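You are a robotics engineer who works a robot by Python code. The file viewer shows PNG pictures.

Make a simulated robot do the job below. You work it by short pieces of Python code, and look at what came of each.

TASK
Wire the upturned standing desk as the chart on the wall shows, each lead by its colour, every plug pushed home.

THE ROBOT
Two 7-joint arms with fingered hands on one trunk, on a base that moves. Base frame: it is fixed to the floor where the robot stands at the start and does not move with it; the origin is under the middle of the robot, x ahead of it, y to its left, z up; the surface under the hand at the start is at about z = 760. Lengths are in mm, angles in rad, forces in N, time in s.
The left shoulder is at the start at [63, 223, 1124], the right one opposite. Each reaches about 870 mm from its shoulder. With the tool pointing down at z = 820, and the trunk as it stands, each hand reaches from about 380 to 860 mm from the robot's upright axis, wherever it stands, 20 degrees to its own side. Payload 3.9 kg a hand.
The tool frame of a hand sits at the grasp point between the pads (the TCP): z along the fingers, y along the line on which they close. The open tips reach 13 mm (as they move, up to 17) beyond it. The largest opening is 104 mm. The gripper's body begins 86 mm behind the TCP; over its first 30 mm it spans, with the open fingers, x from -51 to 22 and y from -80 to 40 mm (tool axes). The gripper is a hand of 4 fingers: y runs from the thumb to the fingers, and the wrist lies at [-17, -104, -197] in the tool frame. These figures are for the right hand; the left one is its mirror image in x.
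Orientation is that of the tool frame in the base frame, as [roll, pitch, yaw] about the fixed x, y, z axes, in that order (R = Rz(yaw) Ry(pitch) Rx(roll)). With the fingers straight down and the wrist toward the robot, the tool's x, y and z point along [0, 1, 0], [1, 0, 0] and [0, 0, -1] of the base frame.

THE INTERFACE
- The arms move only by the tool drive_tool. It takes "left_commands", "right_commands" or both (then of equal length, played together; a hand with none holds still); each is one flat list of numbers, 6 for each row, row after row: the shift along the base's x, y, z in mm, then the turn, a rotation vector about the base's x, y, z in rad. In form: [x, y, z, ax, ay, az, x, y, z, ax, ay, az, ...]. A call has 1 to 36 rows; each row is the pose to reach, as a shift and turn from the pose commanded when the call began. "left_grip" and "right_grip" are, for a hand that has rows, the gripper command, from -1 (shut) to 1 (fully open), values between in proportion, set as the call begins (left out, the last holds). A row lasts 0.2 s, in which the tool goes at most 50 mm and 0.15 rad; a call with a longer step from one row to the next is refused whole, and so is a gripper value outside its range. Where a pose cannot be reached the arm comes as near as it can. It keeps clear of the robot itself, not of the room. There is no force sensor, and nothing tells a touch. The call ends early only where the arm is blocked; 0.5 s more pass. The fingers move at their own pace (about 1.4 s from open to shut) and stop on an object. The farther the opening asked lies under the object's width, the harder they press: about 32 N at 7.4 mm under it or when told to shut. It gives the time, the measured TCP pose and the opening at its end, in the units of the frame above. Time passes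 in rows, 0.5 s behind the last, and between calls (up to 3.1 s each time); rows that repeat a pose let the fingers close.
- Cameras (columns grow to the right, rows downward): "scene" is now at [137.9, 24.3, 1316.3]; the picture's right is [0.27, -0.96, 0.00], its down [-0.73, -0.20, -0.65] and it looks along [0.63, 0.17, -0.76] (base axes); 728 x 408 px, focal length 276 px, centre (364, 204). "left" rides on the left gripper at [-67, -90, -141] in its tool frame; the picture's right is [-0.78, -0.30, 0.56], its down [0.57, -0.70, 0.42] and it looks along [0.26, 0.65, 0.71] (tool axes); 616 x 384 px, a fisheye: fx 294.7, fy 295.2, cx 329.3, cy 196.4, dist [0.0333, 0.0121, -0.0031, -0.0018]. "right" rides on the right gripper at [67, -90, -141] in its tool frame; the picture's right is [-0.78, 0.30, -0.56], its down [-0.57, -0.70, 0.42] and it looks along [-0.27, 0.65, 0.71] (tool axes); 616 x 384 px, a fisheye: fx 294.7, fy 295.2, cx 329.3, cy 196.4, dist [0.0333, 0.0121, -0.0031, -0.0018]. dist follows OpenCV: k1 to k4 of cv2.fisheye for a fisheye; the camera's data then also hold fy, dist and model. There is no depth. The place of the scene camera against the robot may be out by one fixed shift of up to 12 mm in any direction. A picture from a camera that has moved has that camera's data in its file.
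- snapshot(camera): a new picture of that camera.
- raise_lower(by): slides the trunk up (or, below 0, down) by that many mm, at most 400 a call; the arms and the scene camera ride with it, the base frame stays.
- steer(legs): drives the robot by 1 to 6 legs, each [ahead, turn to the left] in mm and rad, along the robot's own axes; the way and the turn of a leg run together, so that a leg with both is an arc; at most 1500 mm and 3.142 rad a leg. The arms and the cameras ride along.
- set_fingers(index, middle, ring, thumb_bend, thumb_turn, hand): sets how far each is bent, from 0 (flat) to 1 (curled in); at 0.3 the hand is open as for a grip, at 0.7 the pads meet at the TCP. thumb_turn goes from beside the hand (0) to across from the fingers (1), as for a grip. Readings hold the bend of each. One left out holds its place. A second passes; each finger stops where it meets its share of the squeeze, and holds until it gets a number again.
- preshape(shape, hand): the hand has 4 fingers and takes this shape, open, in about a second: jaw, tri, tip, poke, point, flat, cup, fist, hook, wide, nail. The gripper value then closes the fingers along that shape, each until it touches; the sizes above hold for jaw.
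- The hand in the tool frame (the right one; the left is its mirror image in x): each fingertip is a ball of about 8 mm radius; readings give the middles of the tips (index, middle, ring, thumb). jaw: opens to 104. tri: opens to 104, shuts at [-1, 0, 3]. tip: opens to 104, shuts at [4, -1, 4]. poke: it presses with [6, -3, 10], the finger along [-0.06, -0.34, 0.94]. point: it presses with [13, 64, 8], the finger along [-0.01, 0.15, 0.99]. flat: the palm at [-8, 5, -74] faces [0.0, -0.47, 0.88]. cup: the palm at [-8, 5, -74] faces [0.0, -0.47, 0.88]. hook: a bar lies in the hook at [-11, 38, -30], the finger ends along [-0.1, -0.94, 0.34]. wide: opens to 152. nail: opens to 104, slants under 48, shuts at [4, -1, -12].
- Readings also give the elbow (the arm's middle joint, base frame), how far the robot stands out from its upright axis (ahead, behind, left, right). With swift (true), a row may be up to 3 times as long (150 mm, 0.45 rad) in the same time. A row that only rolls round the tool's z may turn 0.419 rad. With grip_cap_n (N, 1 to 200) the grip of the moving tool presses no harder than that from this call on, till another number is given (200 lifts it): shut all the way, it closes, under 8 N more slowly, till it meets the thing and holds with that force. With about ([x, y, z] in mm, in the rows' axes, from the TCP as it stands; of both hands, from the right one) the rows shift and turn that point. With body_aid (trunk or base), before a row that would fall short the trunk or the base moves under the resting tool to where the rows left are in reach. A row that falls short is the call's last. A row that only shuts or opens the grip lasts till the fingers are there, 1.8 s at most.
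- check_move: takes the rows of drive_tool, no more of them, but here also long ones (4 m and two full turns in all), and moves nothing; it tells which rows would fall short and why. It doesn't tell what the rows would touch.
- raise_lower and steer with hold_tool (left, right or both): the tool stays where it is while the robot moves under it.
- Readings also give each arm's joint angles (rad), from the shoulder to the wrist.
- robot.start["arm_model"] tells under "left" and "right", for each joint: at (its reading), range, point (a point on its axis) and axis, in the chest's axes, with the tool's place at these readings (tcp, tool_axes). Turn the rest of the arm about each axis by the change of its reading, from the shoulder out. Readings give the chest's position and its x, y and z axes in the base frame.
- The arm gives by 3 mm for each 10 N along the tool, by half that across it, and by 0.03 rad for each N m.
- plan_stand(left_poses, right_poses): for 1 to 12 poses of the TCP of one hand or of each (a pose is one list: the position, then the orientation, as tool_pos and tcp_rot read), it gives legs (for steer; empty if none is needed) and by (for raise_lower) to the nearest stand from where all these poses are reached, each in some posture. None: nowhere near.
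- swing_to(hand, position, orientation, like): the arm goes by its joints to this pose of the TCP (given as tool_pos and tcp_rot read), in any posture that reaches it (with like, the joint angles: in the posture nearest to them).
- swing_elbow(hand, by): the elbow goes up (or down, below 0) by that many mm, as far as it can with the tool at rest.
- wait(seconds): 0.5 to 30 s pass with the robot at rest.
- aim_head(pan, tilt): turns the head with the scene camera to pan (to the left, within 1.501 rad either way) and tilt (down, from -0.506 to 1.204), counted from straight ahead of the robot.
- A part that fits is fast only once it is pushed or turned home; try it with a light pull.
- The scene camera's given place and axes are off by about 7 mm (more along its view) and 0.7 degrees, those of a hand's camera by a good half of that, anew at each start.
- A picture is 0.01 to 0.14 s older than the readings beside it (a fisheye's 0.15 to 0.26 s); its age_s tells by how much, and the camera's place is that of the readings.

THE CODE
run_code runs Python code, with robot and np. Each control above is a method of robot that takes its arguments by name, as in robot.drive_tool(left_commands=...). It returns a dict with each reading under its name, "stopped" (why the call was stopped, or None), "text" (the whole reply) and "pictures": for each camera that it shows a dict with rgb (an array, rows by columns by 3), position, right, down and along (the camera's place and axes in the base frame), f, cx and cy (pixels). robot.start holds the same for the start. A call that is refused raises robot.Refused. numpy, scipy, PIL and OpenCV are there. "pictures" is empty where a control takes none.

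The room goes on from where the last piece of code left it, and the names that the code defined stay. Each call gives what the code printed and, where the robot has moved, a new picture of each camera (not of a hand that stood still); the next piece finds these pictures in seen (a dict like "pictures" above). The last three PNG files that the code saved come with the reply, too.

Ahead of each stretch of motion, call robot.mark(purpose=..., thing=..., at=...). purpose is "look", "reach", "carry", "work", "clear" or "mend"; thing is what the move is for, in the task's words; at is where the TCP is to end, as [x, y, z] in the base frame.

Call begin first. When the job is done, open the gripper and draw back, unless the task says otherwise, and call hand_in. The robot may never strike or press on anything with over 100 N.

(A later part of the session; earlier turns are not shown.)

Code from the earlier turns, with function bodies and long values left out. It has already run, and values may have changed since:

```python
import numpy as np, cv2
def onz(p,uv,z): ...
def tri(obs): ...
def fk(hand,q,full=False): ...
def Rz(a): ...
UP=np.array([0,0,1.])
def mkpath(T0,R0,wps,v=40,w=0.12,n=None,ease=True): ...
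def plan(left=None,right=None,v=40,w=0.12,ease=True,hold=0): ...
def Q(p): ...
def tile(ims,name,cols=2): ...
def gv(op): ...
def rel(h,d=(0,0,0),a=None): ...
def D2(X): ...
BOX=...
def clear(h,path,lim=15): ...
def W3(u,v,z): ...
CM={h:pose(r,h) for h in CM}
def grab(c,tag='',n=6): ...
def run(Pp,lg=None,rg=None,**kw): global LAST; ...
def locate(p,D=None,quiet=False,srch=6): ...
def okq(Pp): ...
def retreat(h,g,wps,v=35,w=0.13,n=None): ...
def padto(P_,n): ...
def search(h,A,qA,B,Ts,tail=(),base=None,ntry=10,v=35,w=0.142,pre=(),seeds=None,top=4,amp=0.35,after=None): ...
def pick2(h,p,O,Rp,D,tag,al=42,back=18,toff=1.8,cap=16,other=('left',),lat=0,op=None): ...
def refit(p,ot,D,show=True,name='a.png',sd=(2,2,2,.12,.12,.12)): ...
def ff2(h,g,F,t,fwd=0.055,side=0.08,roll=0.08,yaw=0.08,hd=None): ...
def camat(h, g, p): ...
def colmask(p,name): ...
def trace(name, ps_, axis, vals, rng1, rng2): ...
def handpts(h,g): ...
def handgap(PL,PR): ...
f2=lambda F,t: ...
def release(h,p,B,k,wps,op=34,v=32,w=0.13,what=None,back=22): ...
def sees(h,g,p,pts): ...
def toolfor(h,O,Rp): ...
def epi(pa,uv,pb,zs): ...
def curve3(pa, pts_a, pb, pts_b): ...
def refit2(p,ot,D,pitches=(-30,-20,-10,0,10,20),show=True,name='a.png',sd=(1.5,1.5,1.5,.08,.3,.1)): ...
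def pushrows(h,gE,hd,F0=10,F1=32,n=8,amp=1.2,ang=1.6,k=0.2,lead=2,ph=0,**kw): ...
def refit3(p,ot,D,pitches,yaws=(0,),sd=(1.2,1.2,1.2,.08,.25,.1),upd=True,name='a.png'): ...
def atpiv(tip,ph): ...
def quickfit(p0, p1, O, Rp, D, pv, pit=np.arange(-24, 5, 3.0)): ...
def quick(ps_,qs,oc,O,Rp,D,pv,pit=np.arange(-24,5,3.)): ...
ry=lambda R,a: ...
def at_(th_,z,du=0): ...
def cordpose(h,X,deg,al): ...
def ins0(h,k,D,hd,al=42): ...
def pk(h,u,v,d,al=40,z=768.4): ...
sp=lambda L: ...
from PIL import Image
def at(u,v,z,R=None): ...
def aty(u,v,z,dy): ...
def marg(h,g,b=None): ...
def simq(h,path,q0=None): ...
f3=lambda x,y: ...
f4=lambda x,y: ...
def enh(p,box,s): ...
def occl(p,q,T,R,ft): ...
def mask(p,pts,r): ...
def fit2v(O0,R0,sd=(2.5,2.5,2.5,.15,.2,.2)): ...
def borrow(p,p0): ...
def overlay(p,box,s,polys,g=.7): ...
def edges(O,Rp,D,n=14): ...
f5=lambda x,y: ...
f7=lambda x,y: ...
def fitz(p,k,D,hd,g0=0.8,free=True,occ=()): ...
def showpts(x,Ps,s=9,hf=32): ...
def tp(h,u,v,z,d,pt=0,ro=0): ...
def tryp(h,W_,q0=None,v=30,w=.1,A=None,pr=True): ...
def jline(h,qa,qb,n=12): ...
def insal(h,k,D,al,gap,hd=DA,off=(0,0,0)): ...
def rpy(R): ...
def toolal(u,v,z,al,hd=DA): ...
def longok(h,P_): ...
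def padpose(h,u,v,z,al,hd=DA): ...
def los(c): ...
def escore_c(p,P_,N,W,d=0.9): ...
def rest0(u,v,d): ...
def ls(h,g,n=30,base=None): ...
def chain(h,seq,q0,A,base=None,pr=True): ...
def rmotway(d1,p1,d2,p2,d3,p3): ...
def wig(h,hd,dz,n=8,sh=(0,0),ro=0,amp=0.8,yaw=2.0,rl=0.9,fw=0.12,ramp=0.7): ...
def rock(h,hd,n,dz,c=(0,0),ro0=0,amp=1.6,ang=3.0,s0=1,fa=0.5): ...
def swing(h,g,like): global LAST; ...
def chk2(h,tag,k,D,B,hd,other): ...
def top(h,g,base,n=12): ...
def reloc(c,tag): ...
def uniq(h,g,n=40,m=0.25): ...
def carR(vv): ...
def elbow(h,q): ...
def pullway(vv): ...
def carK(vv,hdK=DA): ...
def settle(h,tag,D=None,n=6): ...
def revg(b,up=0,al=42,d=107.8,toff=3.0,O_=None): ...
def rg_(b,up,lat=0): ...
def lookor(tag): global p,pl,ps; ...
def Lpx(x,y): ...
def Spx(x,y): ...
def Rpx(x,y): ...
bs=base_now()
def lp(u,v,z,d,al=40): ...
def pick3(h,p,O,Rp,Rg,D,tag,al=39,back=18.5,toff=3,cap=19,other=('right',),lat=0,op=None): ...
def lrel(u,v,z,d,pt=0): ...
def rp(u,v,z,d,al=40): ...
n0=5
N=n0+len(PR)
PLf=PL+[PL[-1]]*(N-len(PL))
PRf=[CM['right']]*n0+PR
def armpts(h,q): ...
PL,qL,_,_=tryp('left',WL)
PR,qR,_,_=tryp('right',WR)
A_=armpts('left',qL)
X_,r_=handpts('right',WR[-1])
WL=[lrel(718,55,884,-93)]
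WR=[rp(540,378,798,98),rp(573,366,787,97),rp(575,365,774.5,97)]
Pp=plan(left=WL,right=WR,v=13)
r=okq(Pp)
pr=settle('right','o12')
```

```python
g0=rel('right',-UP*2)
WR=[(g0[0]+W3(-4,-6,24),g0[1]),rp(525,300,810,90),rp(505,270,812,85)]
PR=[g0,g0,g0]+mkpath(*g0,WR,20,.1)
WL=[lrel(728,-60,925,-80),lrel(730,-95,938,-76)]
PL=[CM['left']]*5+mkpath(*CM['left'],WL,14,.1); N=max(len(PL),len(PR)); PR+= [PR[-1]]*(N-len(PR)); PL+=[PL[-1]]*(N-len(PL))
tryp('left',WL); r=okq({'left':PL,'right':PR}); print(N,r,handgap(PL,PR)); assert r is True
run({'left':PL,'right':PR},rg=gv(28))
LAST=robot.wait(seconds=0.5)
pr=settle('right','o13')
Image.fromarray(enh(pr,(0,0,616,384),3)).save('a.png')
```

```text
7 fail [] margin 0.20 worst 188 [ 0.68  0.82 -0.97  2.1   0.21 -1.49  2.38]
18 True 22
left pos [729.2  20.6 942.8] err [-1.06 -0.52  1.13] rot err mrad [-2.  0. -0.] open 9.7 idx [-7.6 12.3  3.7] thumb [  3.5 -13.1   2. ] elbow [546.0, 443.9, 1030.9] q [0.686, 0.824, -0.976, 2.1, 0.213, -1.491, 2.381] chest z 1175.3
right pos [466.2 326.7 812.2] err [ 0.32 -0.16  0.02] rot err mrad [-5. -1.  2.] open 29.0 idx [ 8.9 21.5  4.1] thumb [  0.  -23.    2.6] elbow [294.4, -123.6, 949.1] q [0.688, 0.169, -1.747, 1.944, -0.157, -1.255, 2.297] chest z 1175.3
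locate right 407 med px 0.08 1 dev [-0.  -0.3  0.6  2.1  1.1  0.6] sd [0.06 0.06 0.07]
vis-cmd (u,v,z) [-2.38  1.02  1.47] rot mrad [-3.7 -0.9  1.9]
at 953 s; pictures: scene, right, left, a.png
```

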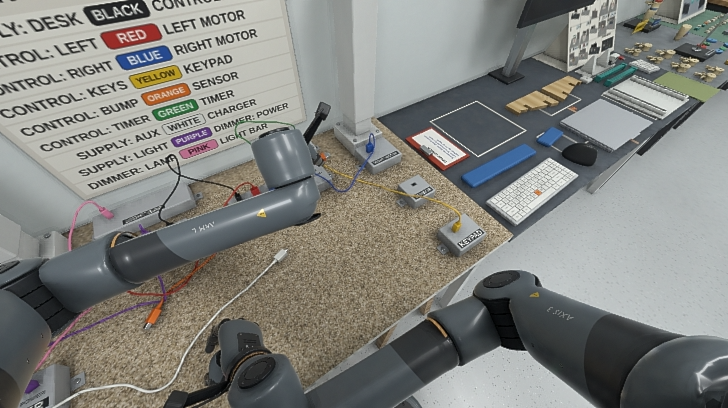

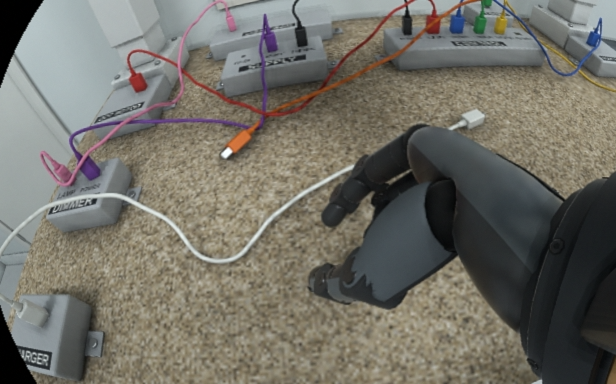

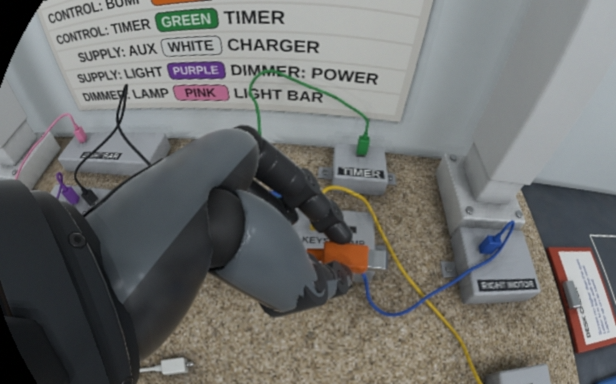

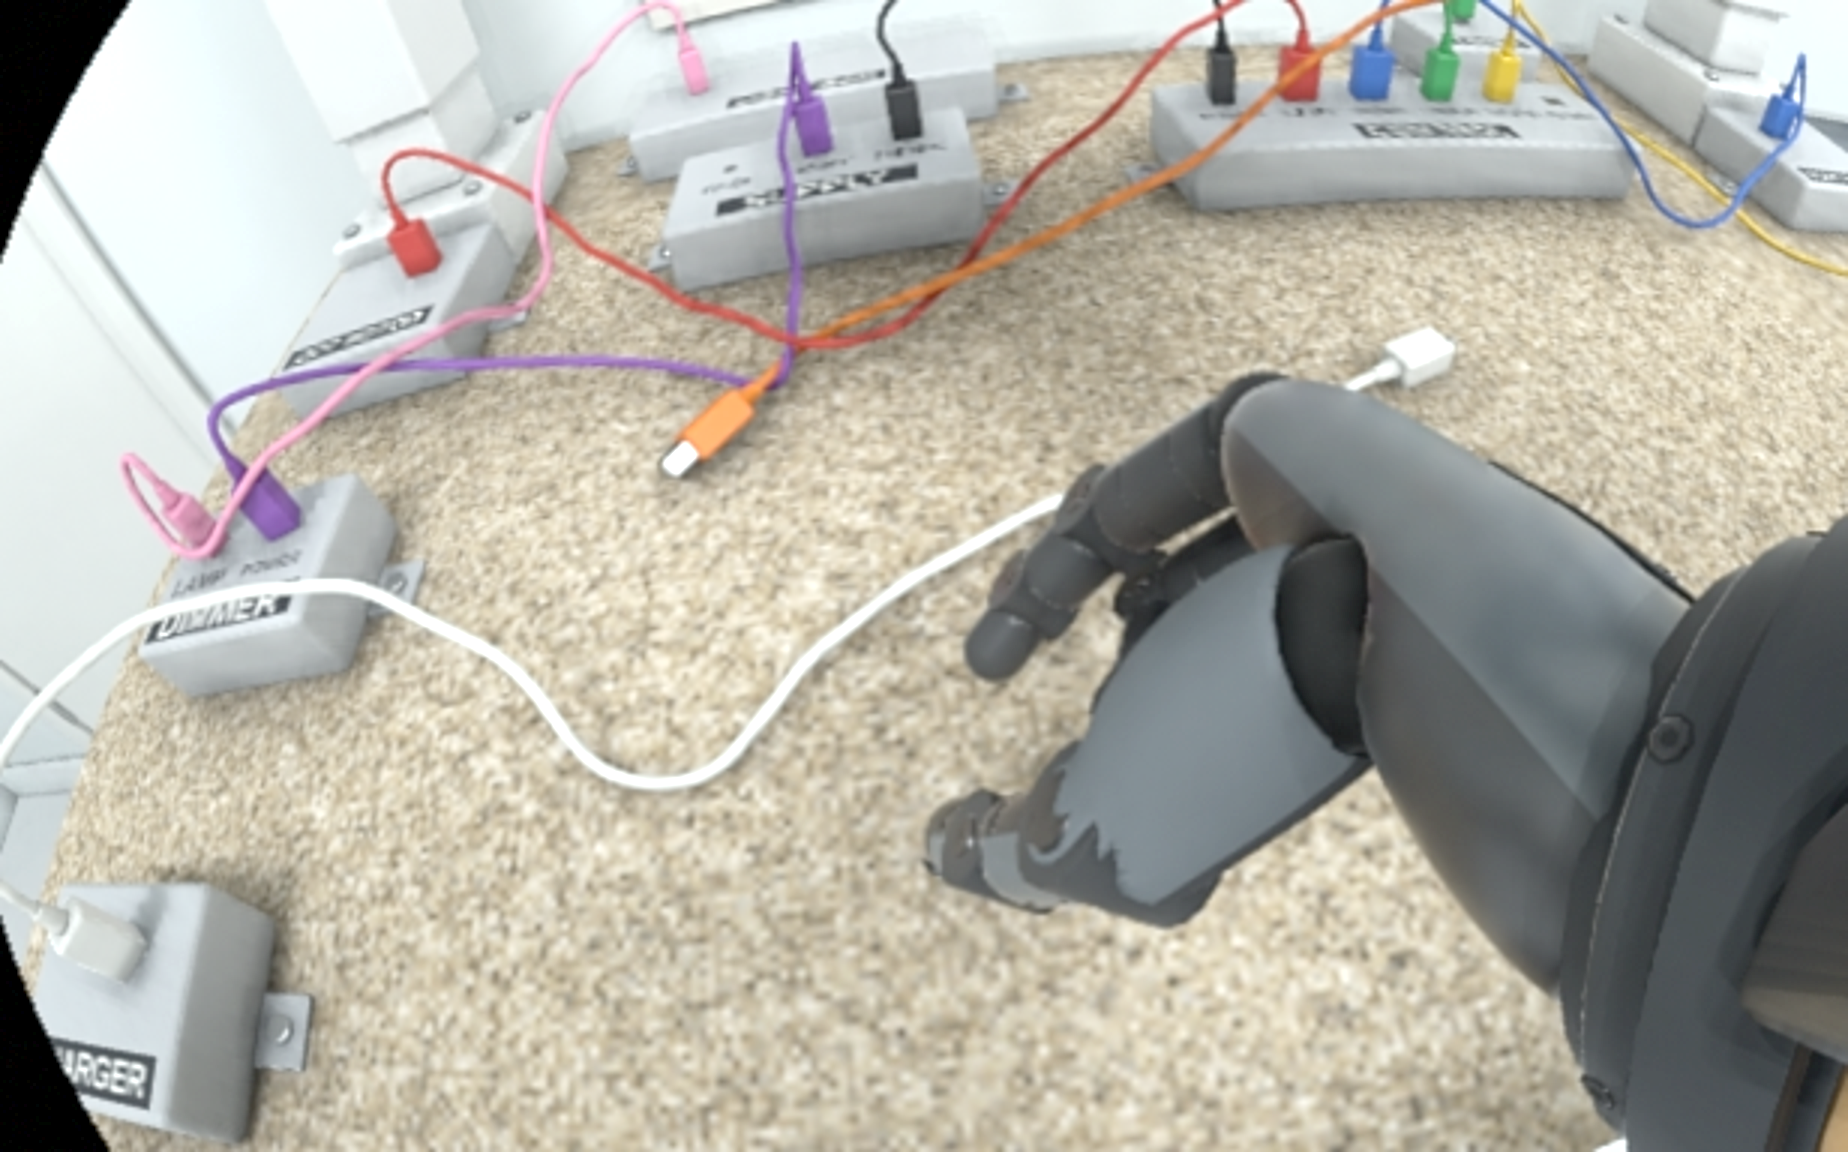

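```python
WL=[lrel(745,-138,972,-72)]
tryp('left',WL); Pp=plan(left=WL,v=9); r=okq(Pp); print(r); assert r is True
run(Pp)
LAST=robot.wait(seconds=0.5)
pr=settle('right','o14'); ps=locate(grab('scene','o14',8),quiet=True)
tile([enh(pr,(100,0,420,190),4),enh(ps,(90,220,250,360),4)],'a.png',2)
```

```text
4 fail [] margin 0.40 worst 201 [ 0.84  0.68 -0.97  1.96  0.26 -1.61  2.39]
True
left pos [750.1 -19.4 974.6] err [ 1.01  0.68 -1.07] rot err mrad [ 2.  3. -3.] open 9.7 idx [-7.6 12.3  3.7] thumb [  3.5 -13.1   2. ] elbow [566.7, 386.1, 1038.8] q [0.833, 0.675, -0.962, 1.951, 0.264, -1.604, 2.375] chest z 1175.3
locate right 413 med px 0.08 1 dev [-0.1 -0.4  0.6  2.2  1.1  0.6] sd [0.06 0.06 0.07]
vis-cmd (u,v,z) [-2.4   1.06  1.52] rot mrad [-3.5 -0.9  2.1]
at 955 s; pictures: scene, left
```

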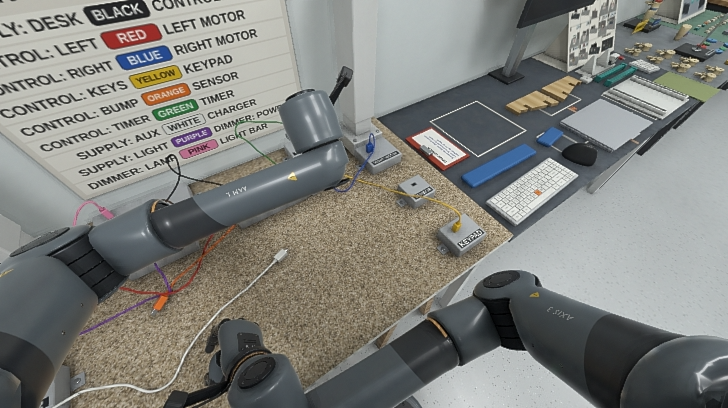

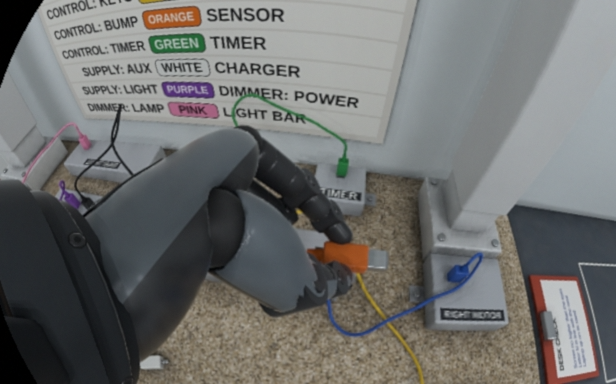

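```python
Image.fromarray(enh(pr,(50,0,480,200),4)).save('a.png')
Image.fromarray(enh(ps,(110,250,220,330),12)).save('b.png')
```

```text
at 955 s; pictures: a.png, b.png
```

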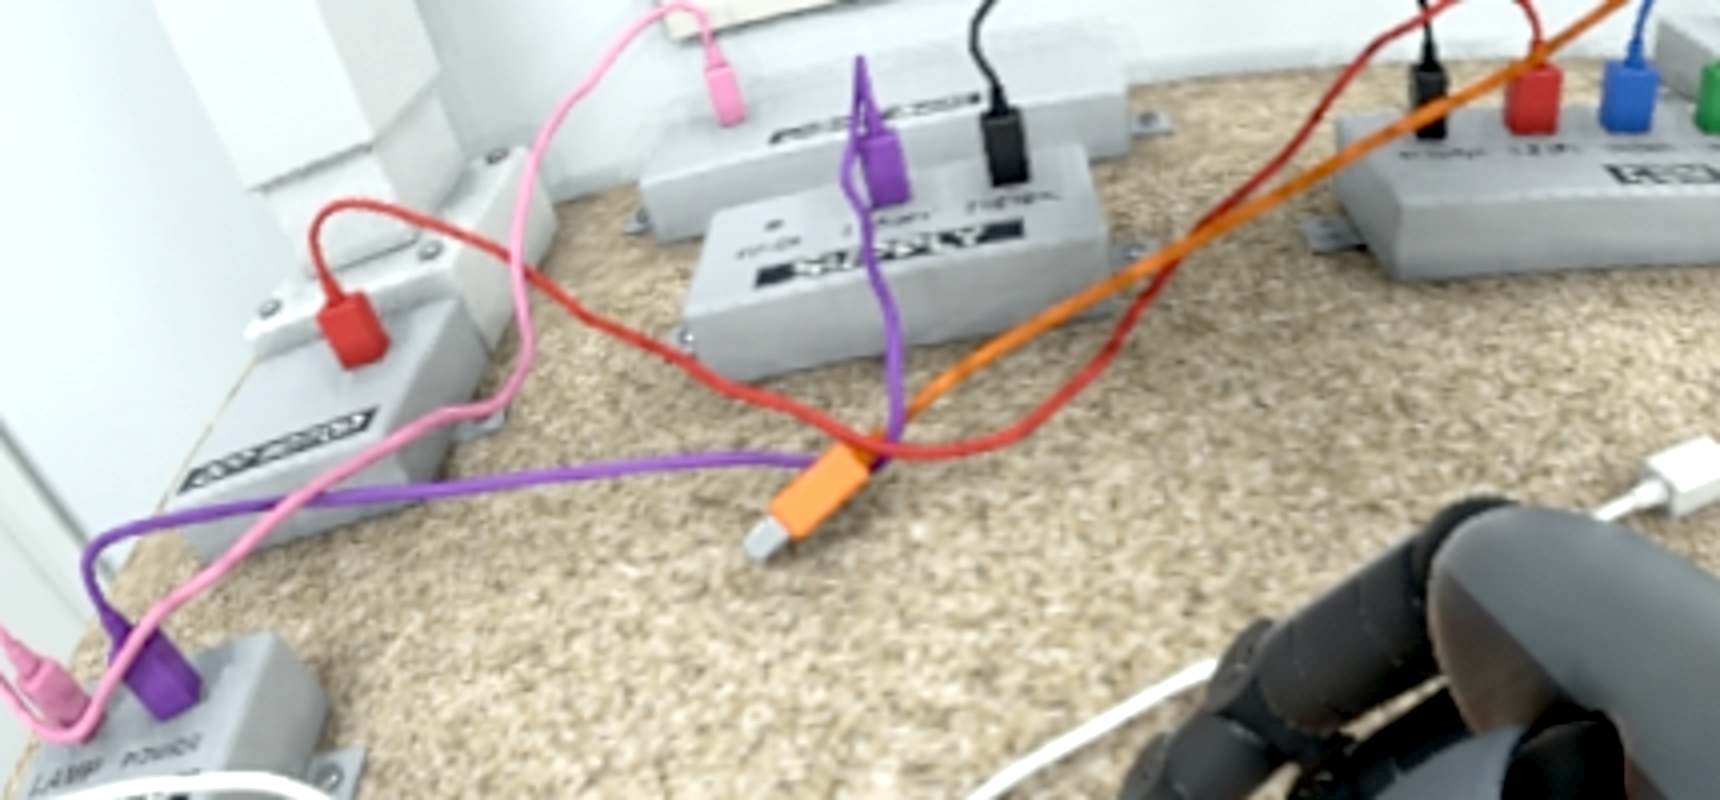

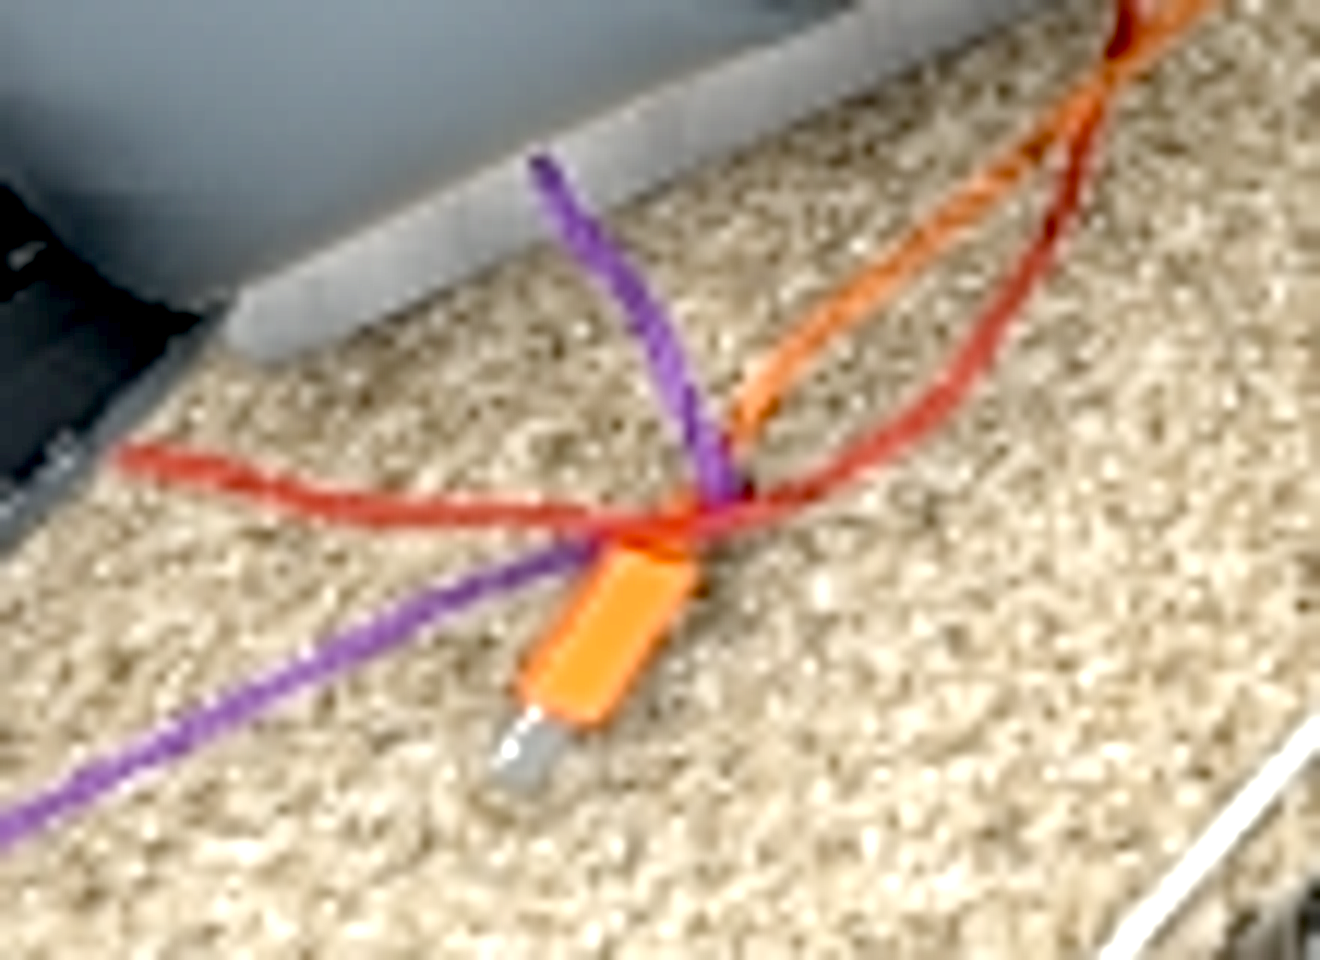

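```python
WL=[lrel(790,-150,1000,-68)]
tryp('left',WL); Pp=plan(left=WL,v=10); r=okq(Pp); print(r); assert r is True; clear('left',Pp['left'],60)
print(np.linalg.norm(np.array([790,-150,1000])-[695,330,775])-np.linalg.norm(np.array([745,-138,972])-[695,330,775]))
run(Pp)
LAST=robot.wait(seconds=0.5)
pr=settle('right','o15'); ps=locate(grab('scene','o15',8),quiet=True)
Image.fromarray(enh(pr,(30,0,460,200),4)).save('a.png')
Image.fromarray(enh(ps,(110,240,230,330),10)).save('b.png')
```

```text
4 fail [] margin 0.39 worst 211 [ 0.93  0.63 -0.92  1.81  0.31 -1.62  2.36]
True
clear left []
28.334522309426973
left pos [ 793.6  -25.3 1004. ] err [-0.16  1.51  0.33] rot err mrad [-2.  2.  3.] open 9.7 idx [-7.6 12.3  3.7] thumb [  3.5 -13.1   2. ] elbow [579.4, 362.4, 1056.4] q [0.932, 0.637, -0.923, 1.805, 0.319, -1.613, 2.361] chest z 1174.8
locate right 446 med px 0.07 1 dev [-0.  -0.3  0.6  2.1  1.1  0.4] sd [0.06 0.06 0.07]
vis-cmd (u,v,z) [-2.35  1.05  1.47] rot mrad [-3.7 -0.9  1.9]
at 965 s; pictures: scene, left, a.png, b.png
```

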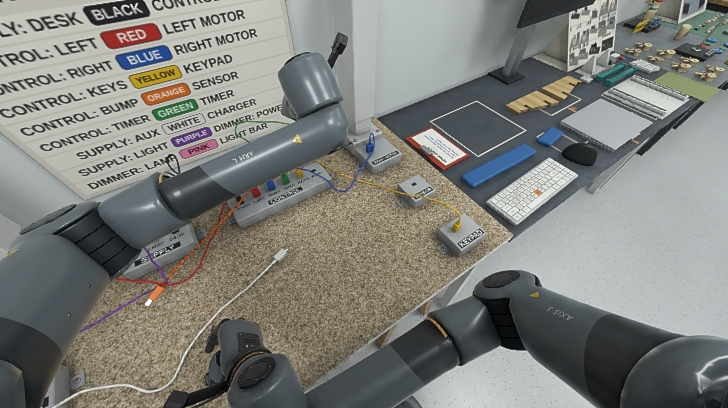

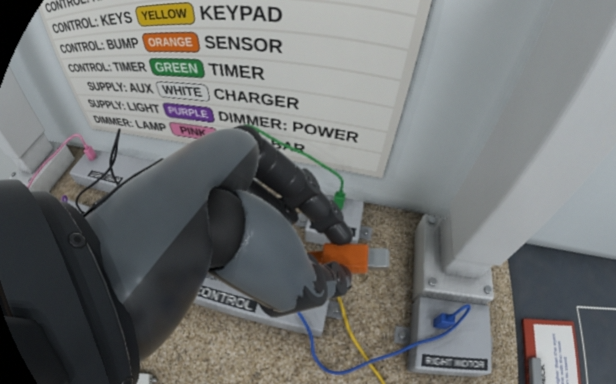

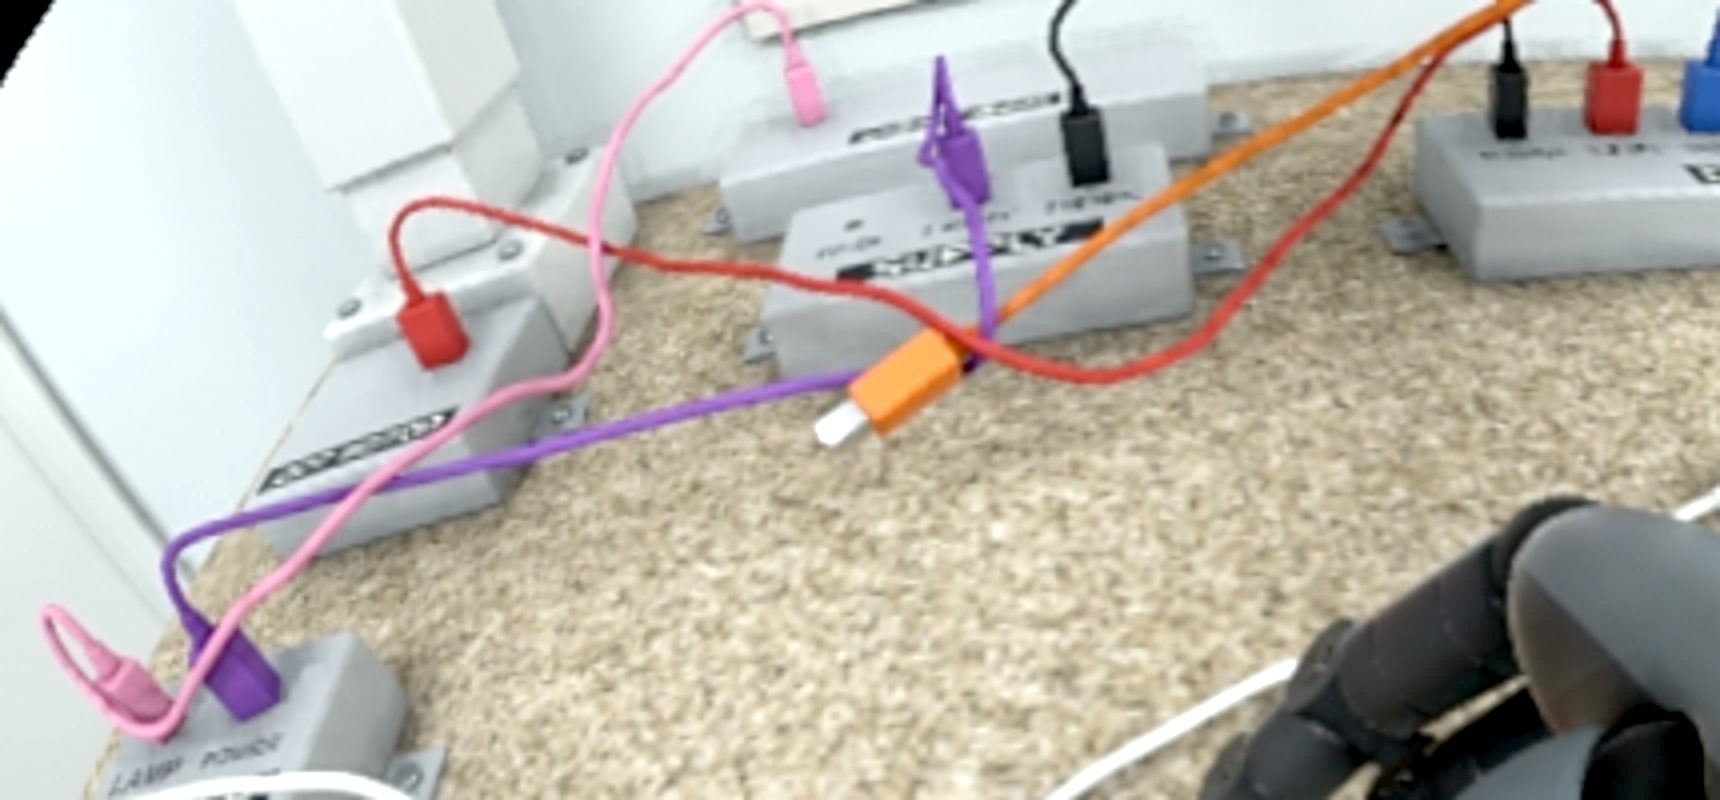

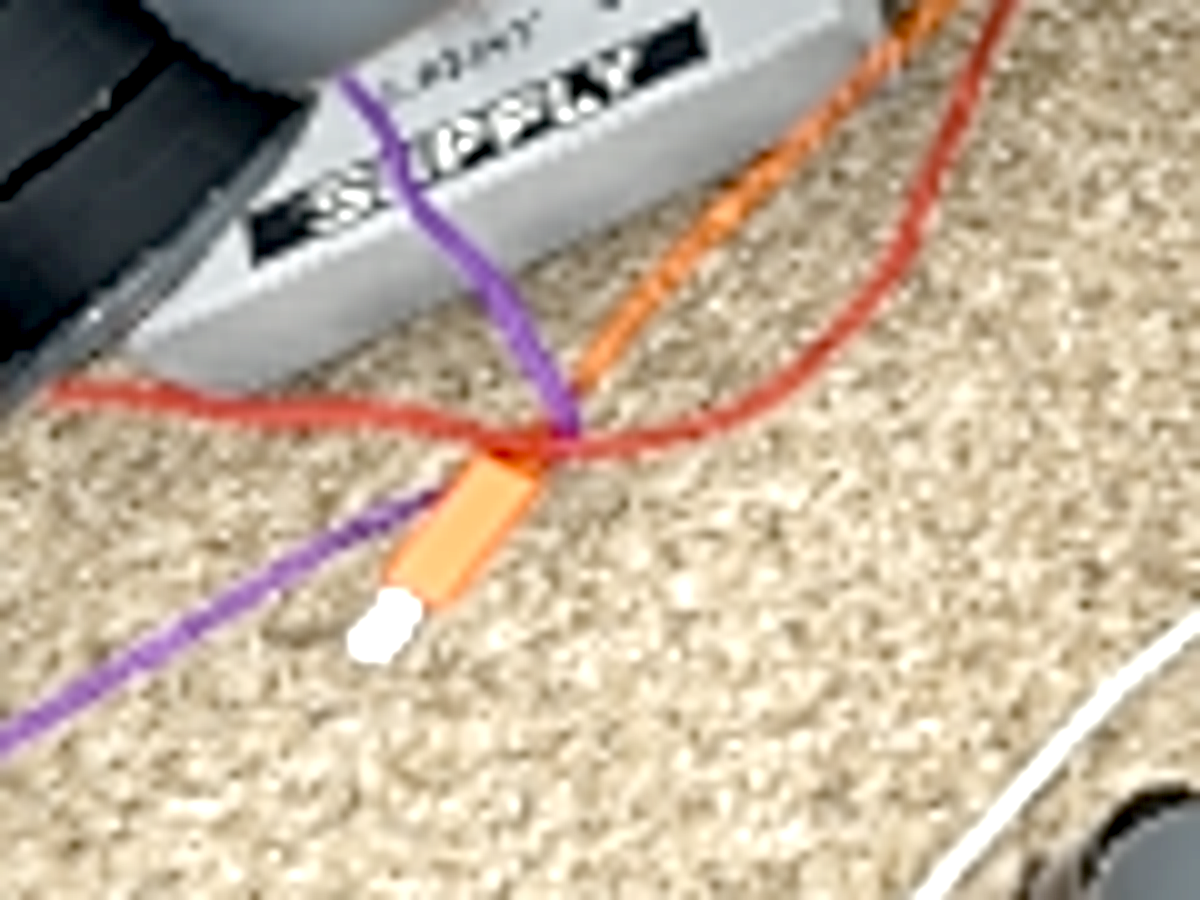

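```python
pr15,ps15=pr,ps
Ra=lambda x,y: np.array([30+x/4-.375,y/4-.375]); Sa=lambda x,y: np.array([110+x/10-.45,240+y/10-.45])
for nm,a,b in [('tongue tip',(822,436),(362,652)),('face',(868,408),(412,590)),('rear',(945,352),(508,468))]:
    X,e=tri([(Q(pr),Ra(*a)),(Q(ps),Sa(*b))]); print(nm,D2(X).round(1),e)
print('low leg'); low=curve3(ps,[Sa(*x) for x in [(10,745),(150,655),(300,565),(430,500)]],pr,[Ra(*x) for x in [(300,500),(450,470),(600,435),(750,395),(850,378),(950,365)]])
print('LIGHT leg'); lg_=curve3(ps,[Sa(*x) for x in [(350,90),(410,200),(500,300),(565,415)]],pr,[Ra(*x) for x in [(935,130),(950,175),(975,215),(985,280),(988,340),(980,365)]])
print('red'); rd=curve3(ps,[Sa(*x) for x in [(60,392),(250,410),(420,420),(560,445),(720,420),(860,310),(930,180)]],pr,[Ra(*x) for x in [(620,250),(700,267),(850,287),(920,315),(1000,355),(1100,378),(1200,340),(1300,230),(1400,120)]])
print('orange'); og=curve3(ps,[Sa(*x) for x in [(590,380),(720,220),(880,60)]],pr,[Ra(*x) for x in [(980,330),(1050,275),(1150,205),(1300,120),(1450,40)]])
```

```text
tongue tip [670.6 343.6 815.3] [array([0., 0.]), array([-0.,  0.])]
face [676.9 331.9 817.1] [array([-0.7, -0.1]), array([ 0.5, -0.1])]
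rear [690.1 310.5 821.3] [array([-0.5, -0.1]), array([ 0.3, -0.1])]
low leg
[110.55 314.05] [681.  396.1 825.3] t 2.2 0.5
[124.55 305.05] [688.2 374.5 821.5] t 2.8 0.2
[139.55 296.05] [695.1 350.4 816.7] t 3.6 0.0
[152.55 289.55] [697.6 328.4 813.6] t 4.4 0.0
LIGHT leg
[144.55 248.55] [771.4 310.1 853. ] t 0.0 1.1
[150.55 259.55] [735.8 303.9 855. ] t 0.8 0.0
[159.55 269.55] [710.9 296.8 844.8] t 2.2 0.0
[166.05 281.05] [691.8 297.5 826.7] t 3.7 0.0
red
[115.55 278.75] [749.7 378.1 831. ] t 1.2 0.5
[134.55 280.55] [722.3 346.2 833.6] t 1.8 0.1
[151.55 281.55] [705.2 320.9 828.7] t 2.7 0.1
[165.55 284.05] [688.7 301.2 822.7] t 3.7 0.2
[181.55 281.55] [685.1 277.4 810.7] t 4.7 0.0
[195.55 270.55] [699.9 249.6 803.4] t 5.7 0.3
[202.55 257.55] [726.7 230.2 799.2] t 6.3 0.1
orange
[168.55 277.55] [696.8 291.9 826.9] t 0.4 0.0
[181.55 261.55] [708.8 258.2 840.2] t 1.7 0.0
[197.55 245.55] [716.4 218.1 855.5] t 2.8 0.1
at 965 s; pictures: none, as the robot has not moved
```

```python
qL=np.array(LAST['left_joint angles']); qR=np.array(LAST['right_joint angles'])
XR,rR=handpts('right',CM['right']); AR=armpts('right',qR)
def armgap(q,g):
    A_=armpts('left',q); XL,rL=handpts('left',g)
    return round(min((np.linalg.norm(A_[:,None]-XR[None],axis=2)-rR[None]-52).min(),(np.linalg.norm(A_[:,None]-AR[None],axis=2)-100).min(),(np.linalg.norm(XL[:,None]-AR[None],axis=2)-rL[:,None]-50).min()))
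for d in (-60,-75,-90):
  for (u,v,z) in [(590,-195,850),(540,-185,835)]:
    g=lrel(u,v,z,d); W_=[lrel(700,-175,925,(d-68)/2),g]
    P_,q,f,mm=tryp('left',W_,pr=False); print(d,(u,v,z),f,round(mm,2),q.round(2),elbow('left',q),'gap',armgap(q,g))
    for q2 in uniq('left',g,30,0.2):
        if np.abs(q2-q)[[4,5,6]].max()<1.5: print('      ',q2.round(2),elbow('left',q2),armgap(q2,g))
clear('left',P_,40)
```

```text
-60 (590, -195, 850) [] 0.14 [ 0.78  0.22 -1.33  1.7  -0.01 -1.87  2.84] [538. 211. 978.] gap 11
       [ 0.36 -0.07 -0.99  1.57 -0.58 -1.71  2.41] [416. 216. 913.] -75
-60 (540, -185, 835) [9, 10, 11] 0.1 [ 0.66  0.14 -1.36  1.7  -0.15 -1.91  2.83] [503. 214. 951.] gap -41
       [ 0.25 -0.1  -1.08  1.59 -0.68 -1.74  2.45] [385. 227. 904.] -87
-75 (590, -195, 850) [] 0.35 [ 0.75  0.38 -1.33  1.83 -0.03 -1.65  2.65] [560. 252. 983.] gap 22
       [ 0.5   0.23 -1.12  1.77 -0.28 -1.61  2.4 ] [495. 259. 931.] -23
-75 (540, -185, 835) [] 0.28 [ 0.71  0.33 -1.41  1.86 -0.09 -1.73  2.72] [544. 249. 968.] gap -31
       [ 0.52  0.24 -1.27  1.82 -0.28 -1.69  2.53] [497. 262. 932.] -38
-90 (590, -195, 850) [] 0.41 [ 0.72  0.52 -1.29  1.91 -0.   -1.4   2.45] [575. 290. 991.] gap 35
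       [ 0.26  0.13 -0.89  1.82 -0.36 -1.33  1.92] [433. 280. 902.] -50
       [ 1.05  0.63 -1.59  1.95  0.17 -1.34  2.76] [ 624.  269. 1072.] 45
-90 (540, -185, 835) [] 0.4 [ 0.68  0.48 -1.38  1.96 -0.09 -1.48  2.52] [561. 288. 977.] gap -8
       [ 0.47  0.37 -1.22  1.92 -0.24 -1.45  2.31] [508. 299. 934.] -26
       [-0.04 -0.08 -0.87  1.82 -0.64 -1.23  1.76] [328. 275. 891.] -94
clear left []
at 965 s; pictures: none, as the robot has not moved
```

```python
gR=rp(462,250,795,88)
PR,qR2,_,_=tryp('right',[gR]); XR,rR=handpts('right',gR); AR=armpts('right',qR2)
WL=[lrel(690,-182,915,-80),lrel(550,-192,842,-92)]
PL,q,_,_=tryp('left',WL); print(armgap(q,WL[-1])); BOX['ycord']=(500,640,-300,-255,790,880); clear('left',PL,50); del BOX['ycord']
Pp=plan(left=WL,right=[gR],v=18); r=okq(Pp); print(len(Pp['left']),r); assert r is True
robot.mark(purpose='work',thing='draw the orange plug through the bend of the purple lead',at=[float(x) for x in WL[-1][0]])
run(Pp)
LAST=robot.wait(seconds=0.5)
pr=settle('right','o16'); ps=locate(grab('scene','o16',8),quiet=True)
Image.fromarray(enh(pr,(30,0,460,200),4)).save('a.png')
```

```text
4 fail [] margin 0.47 worst 132 [ 0.66  0.3  -1.83  2.04 -0.25 -1.21  2.32]
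12 fail [] margin 0.40 worst 148 [ 0.7   0.49 -1.35  1.95 -0.06 -1.43  2.48]
36
clear left []
18 True
left pos [570.6 -97.1 846.3] err [0.14 0.19 0.63] rot err mrad [-0. -6.  5.] open 8.9 idx [-8.  10.9  4. ] thumb [  3.9 -14.9   4. ] elbow [525.1, 359.7, 984.1] q [0.702, 0.49, -1.354, 1.948, -0.063, -1.435, 2.482] chest z 1175.2
right pos [426.6 301.7 795.7] err [0.54 0.18 0.52] rot err mrad [-3. -1. -7.] open 29.0 idx [ 8.9 21.5  4.1] thumb [  0.  -23.    2.6] elbow [274.7, -158.0, 947.4] q [0.654, 0.293, -1.833, 2.039, -0.251, -1.215, 2.321] chest z 1175.2
locate right 408 med px 0.08 1 dev [ 0.2 -0.2  2.   0.2 -0.6 -0.1] sd [0.05 0.07 0.07]
vis-cmd (u,v,z) [-2.11  1.02  2.41] rot mrad [-3.8 -1.5 -6.2]
at 973 s; pictures: scene, right, left, a.png
```

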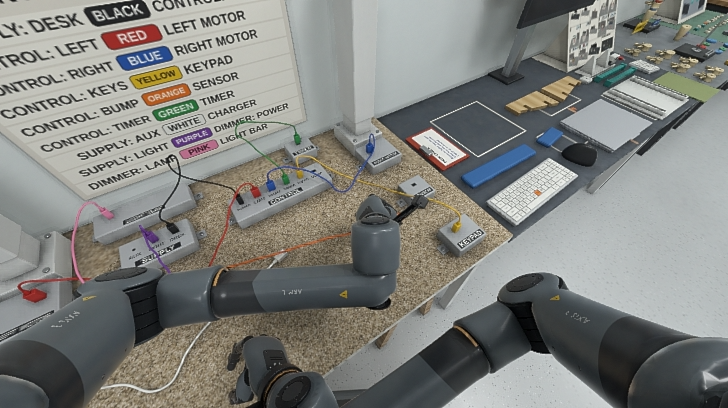

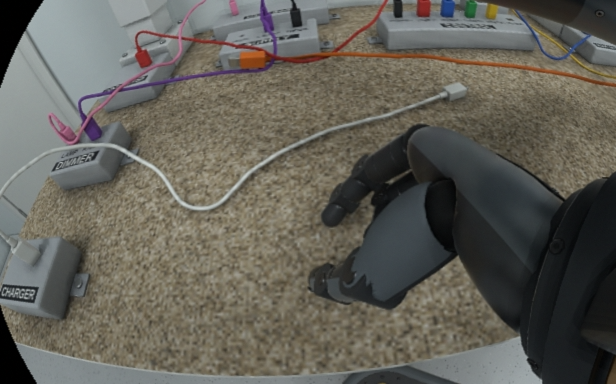

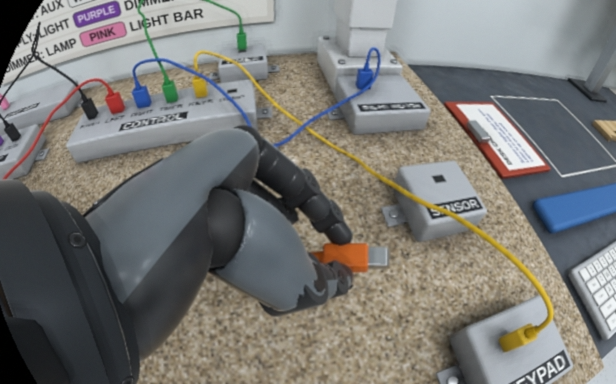

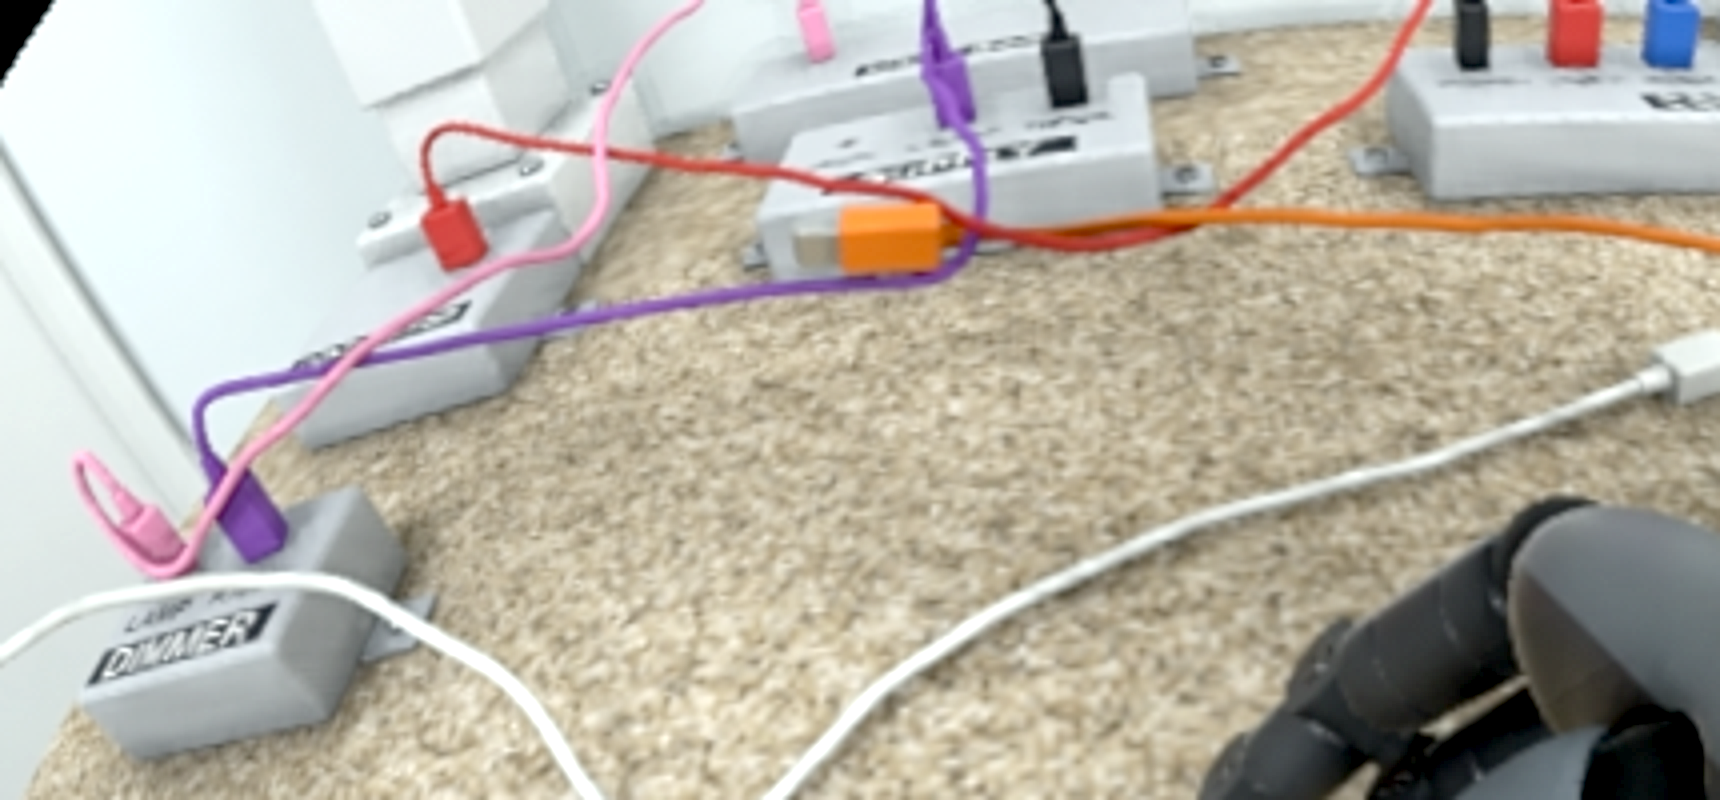

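```python
WL=[lrel(510,-200,818,-96)]
PL,q,_,_=tryp('left',WL); print(armgap(q,WL[-1])); BOX['ycord']=(460,640,-300,-255,790,880); clear('left',PL,50); del BOX['ycord']
Pp=plan(left=WL,v=9); r=okq(Pp); print(len(Pp['left']),r); assert r is True
run(Pp)
LAST=robot.wait(seconds=0.5)
pr=settle('right','o17')
Image.fromarray(enh(pr,(30,0,460,200),4)).save('a.png')
```

```text
4 fail [] margin 0.51 worst 139 [ 0.69  0.44 -1.43  1.91 -0.11 -1.39  2.5 ]
2
clear left []
7 True
left pos [ 533.2 -110.5  822. ] err [-0.21 -0.08  0.33] rot err mrad [ 0. -0.  6.] open 8.8 idx [-8.  10.9  4. ] thumb [  6.2 -10.8   2.3] elbow [515.9, 350.1, 972.9] q [0.686, 0.442, -1.431, 1.908, -0.113, -1.391, 2.499] chest z 1175.8
locate right 408 med px 0.08 1 dev [ 0.2 -0.2  2.   0.2 -0.6 -0.2] sd [0.05 0.07 0.07]
vis-cmd (u,v,z) [-2.02  1.24  2.33] rot mrad [-4.1 -1.3 -6.3]
at 977 s; pictures: scene, left, a.png
```

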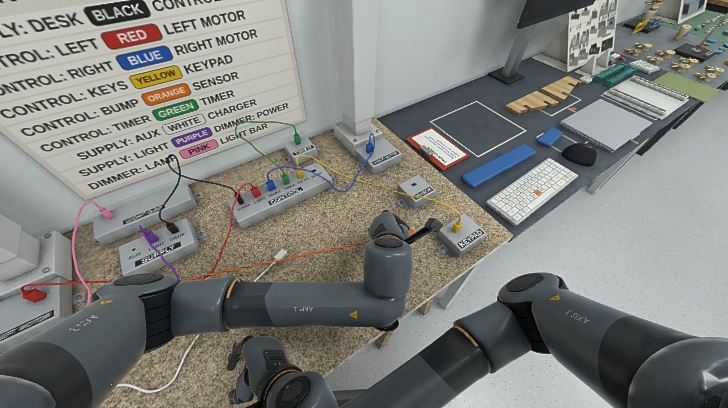

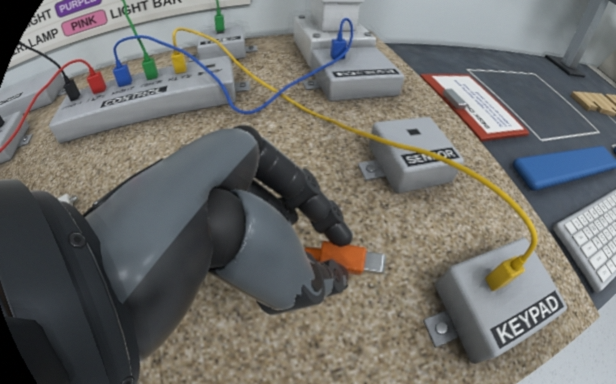

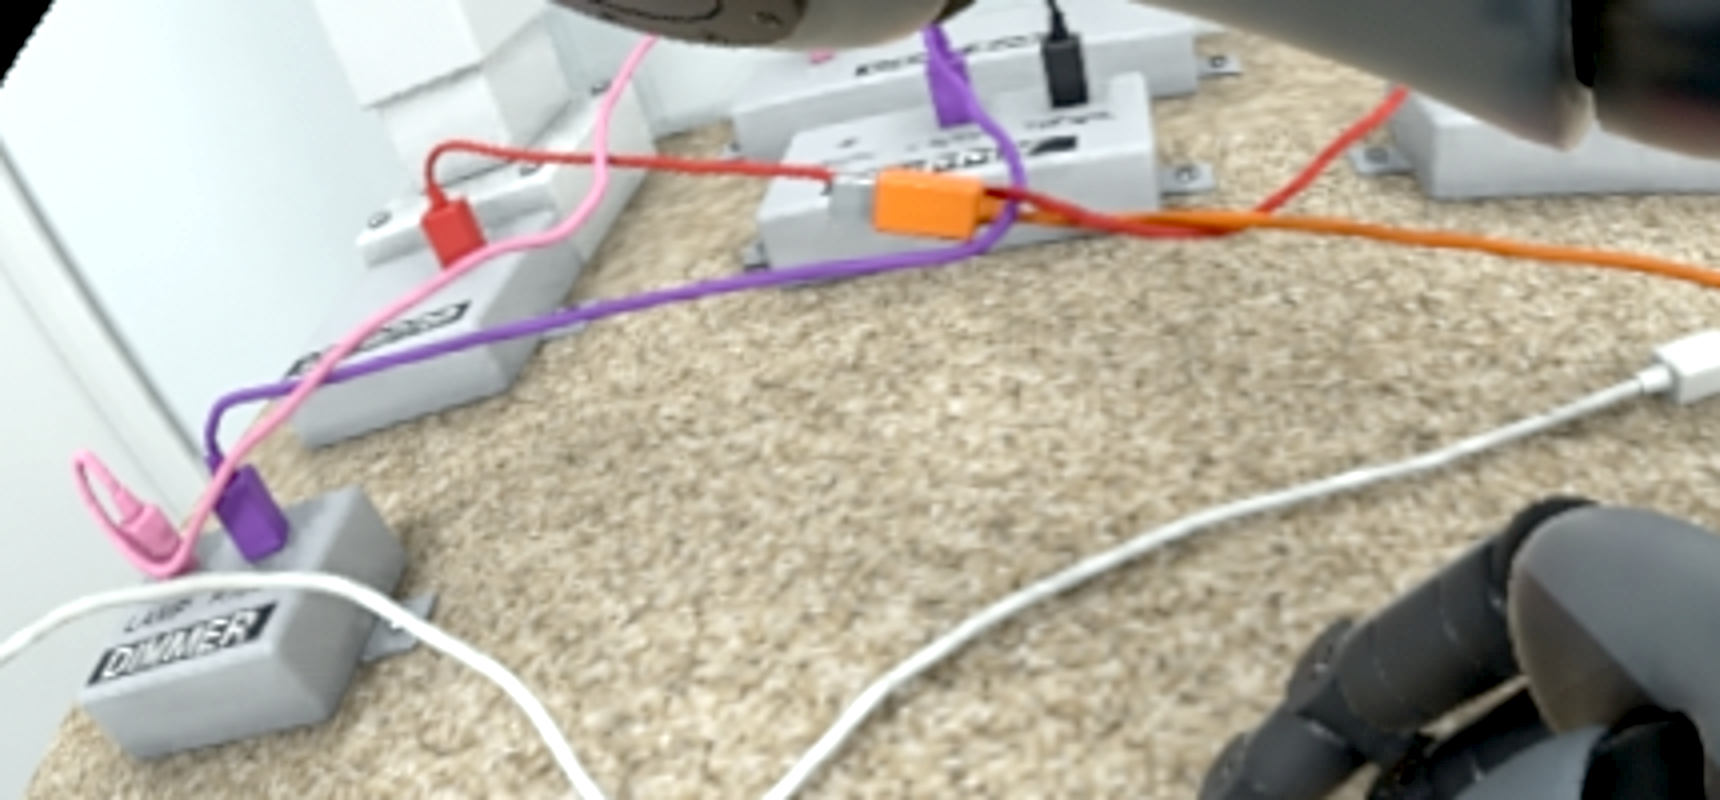

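```python
WL=[lrel(540,-130,820,-94),lrel(610,-95,840,-88),lrel(715,-85,890,-80)]
PL,q,_,_=tryp('left',WL); print(armgap(q,WL[-1]),elbow('left',q)); clear('left',PL,40)
Pp=plan(left=WL,v=16); r=okq(Pp); print(len(Pp['left']),r); assert r is True
robot.mark(purpose='mend',thing='ease the snagged orange lead',at=[float(x) for x in WL[-1][0]])
run(Pp)
LAST=robot.wait(seconds=0.5)
pr=settle('right','o18'); ps=locate(grab('scene','o18',10),quiet=True)
Image.fromarray(enh(pr,(30,0,460,200),4)).save('a.png')
Image.fromarray(enh(ps,(110,240,230,330),10)).save('b.png')
```

```text
11 fail [] margin 0.35 worst 141 [ 0.68  0.92 -1.13  2.1   0.16 -1.33  2.47]
141 [ 601.  392. 1047.]
clear left []
19 True
left pos [714.9  30.3 894.2] err [-0.77  0.82  0.53] rot err mrad [1. 2. 0.] open 9.9 idx [-8.  10.9  4. ] thumb [  3.2 -13.9   3.6] elbow [544.1, 466.9, 1044.7] q [0.677, 0.923, -1.122, 2.107, 0.161, -1.332, 2.466] chest z 1174.5
locate right 403 med px 0.08 1 dev [-0.4  0.4  0.2  1.1 -1.2  0.2] sd [0.05 0.07 0.07]
vis-cmd (u,v,z) [-2.22  1.05  2.02] rot mrad [-3.2 -1.1  2.8]
at 981 s; pictures: scene, left, a.png, b.png
```

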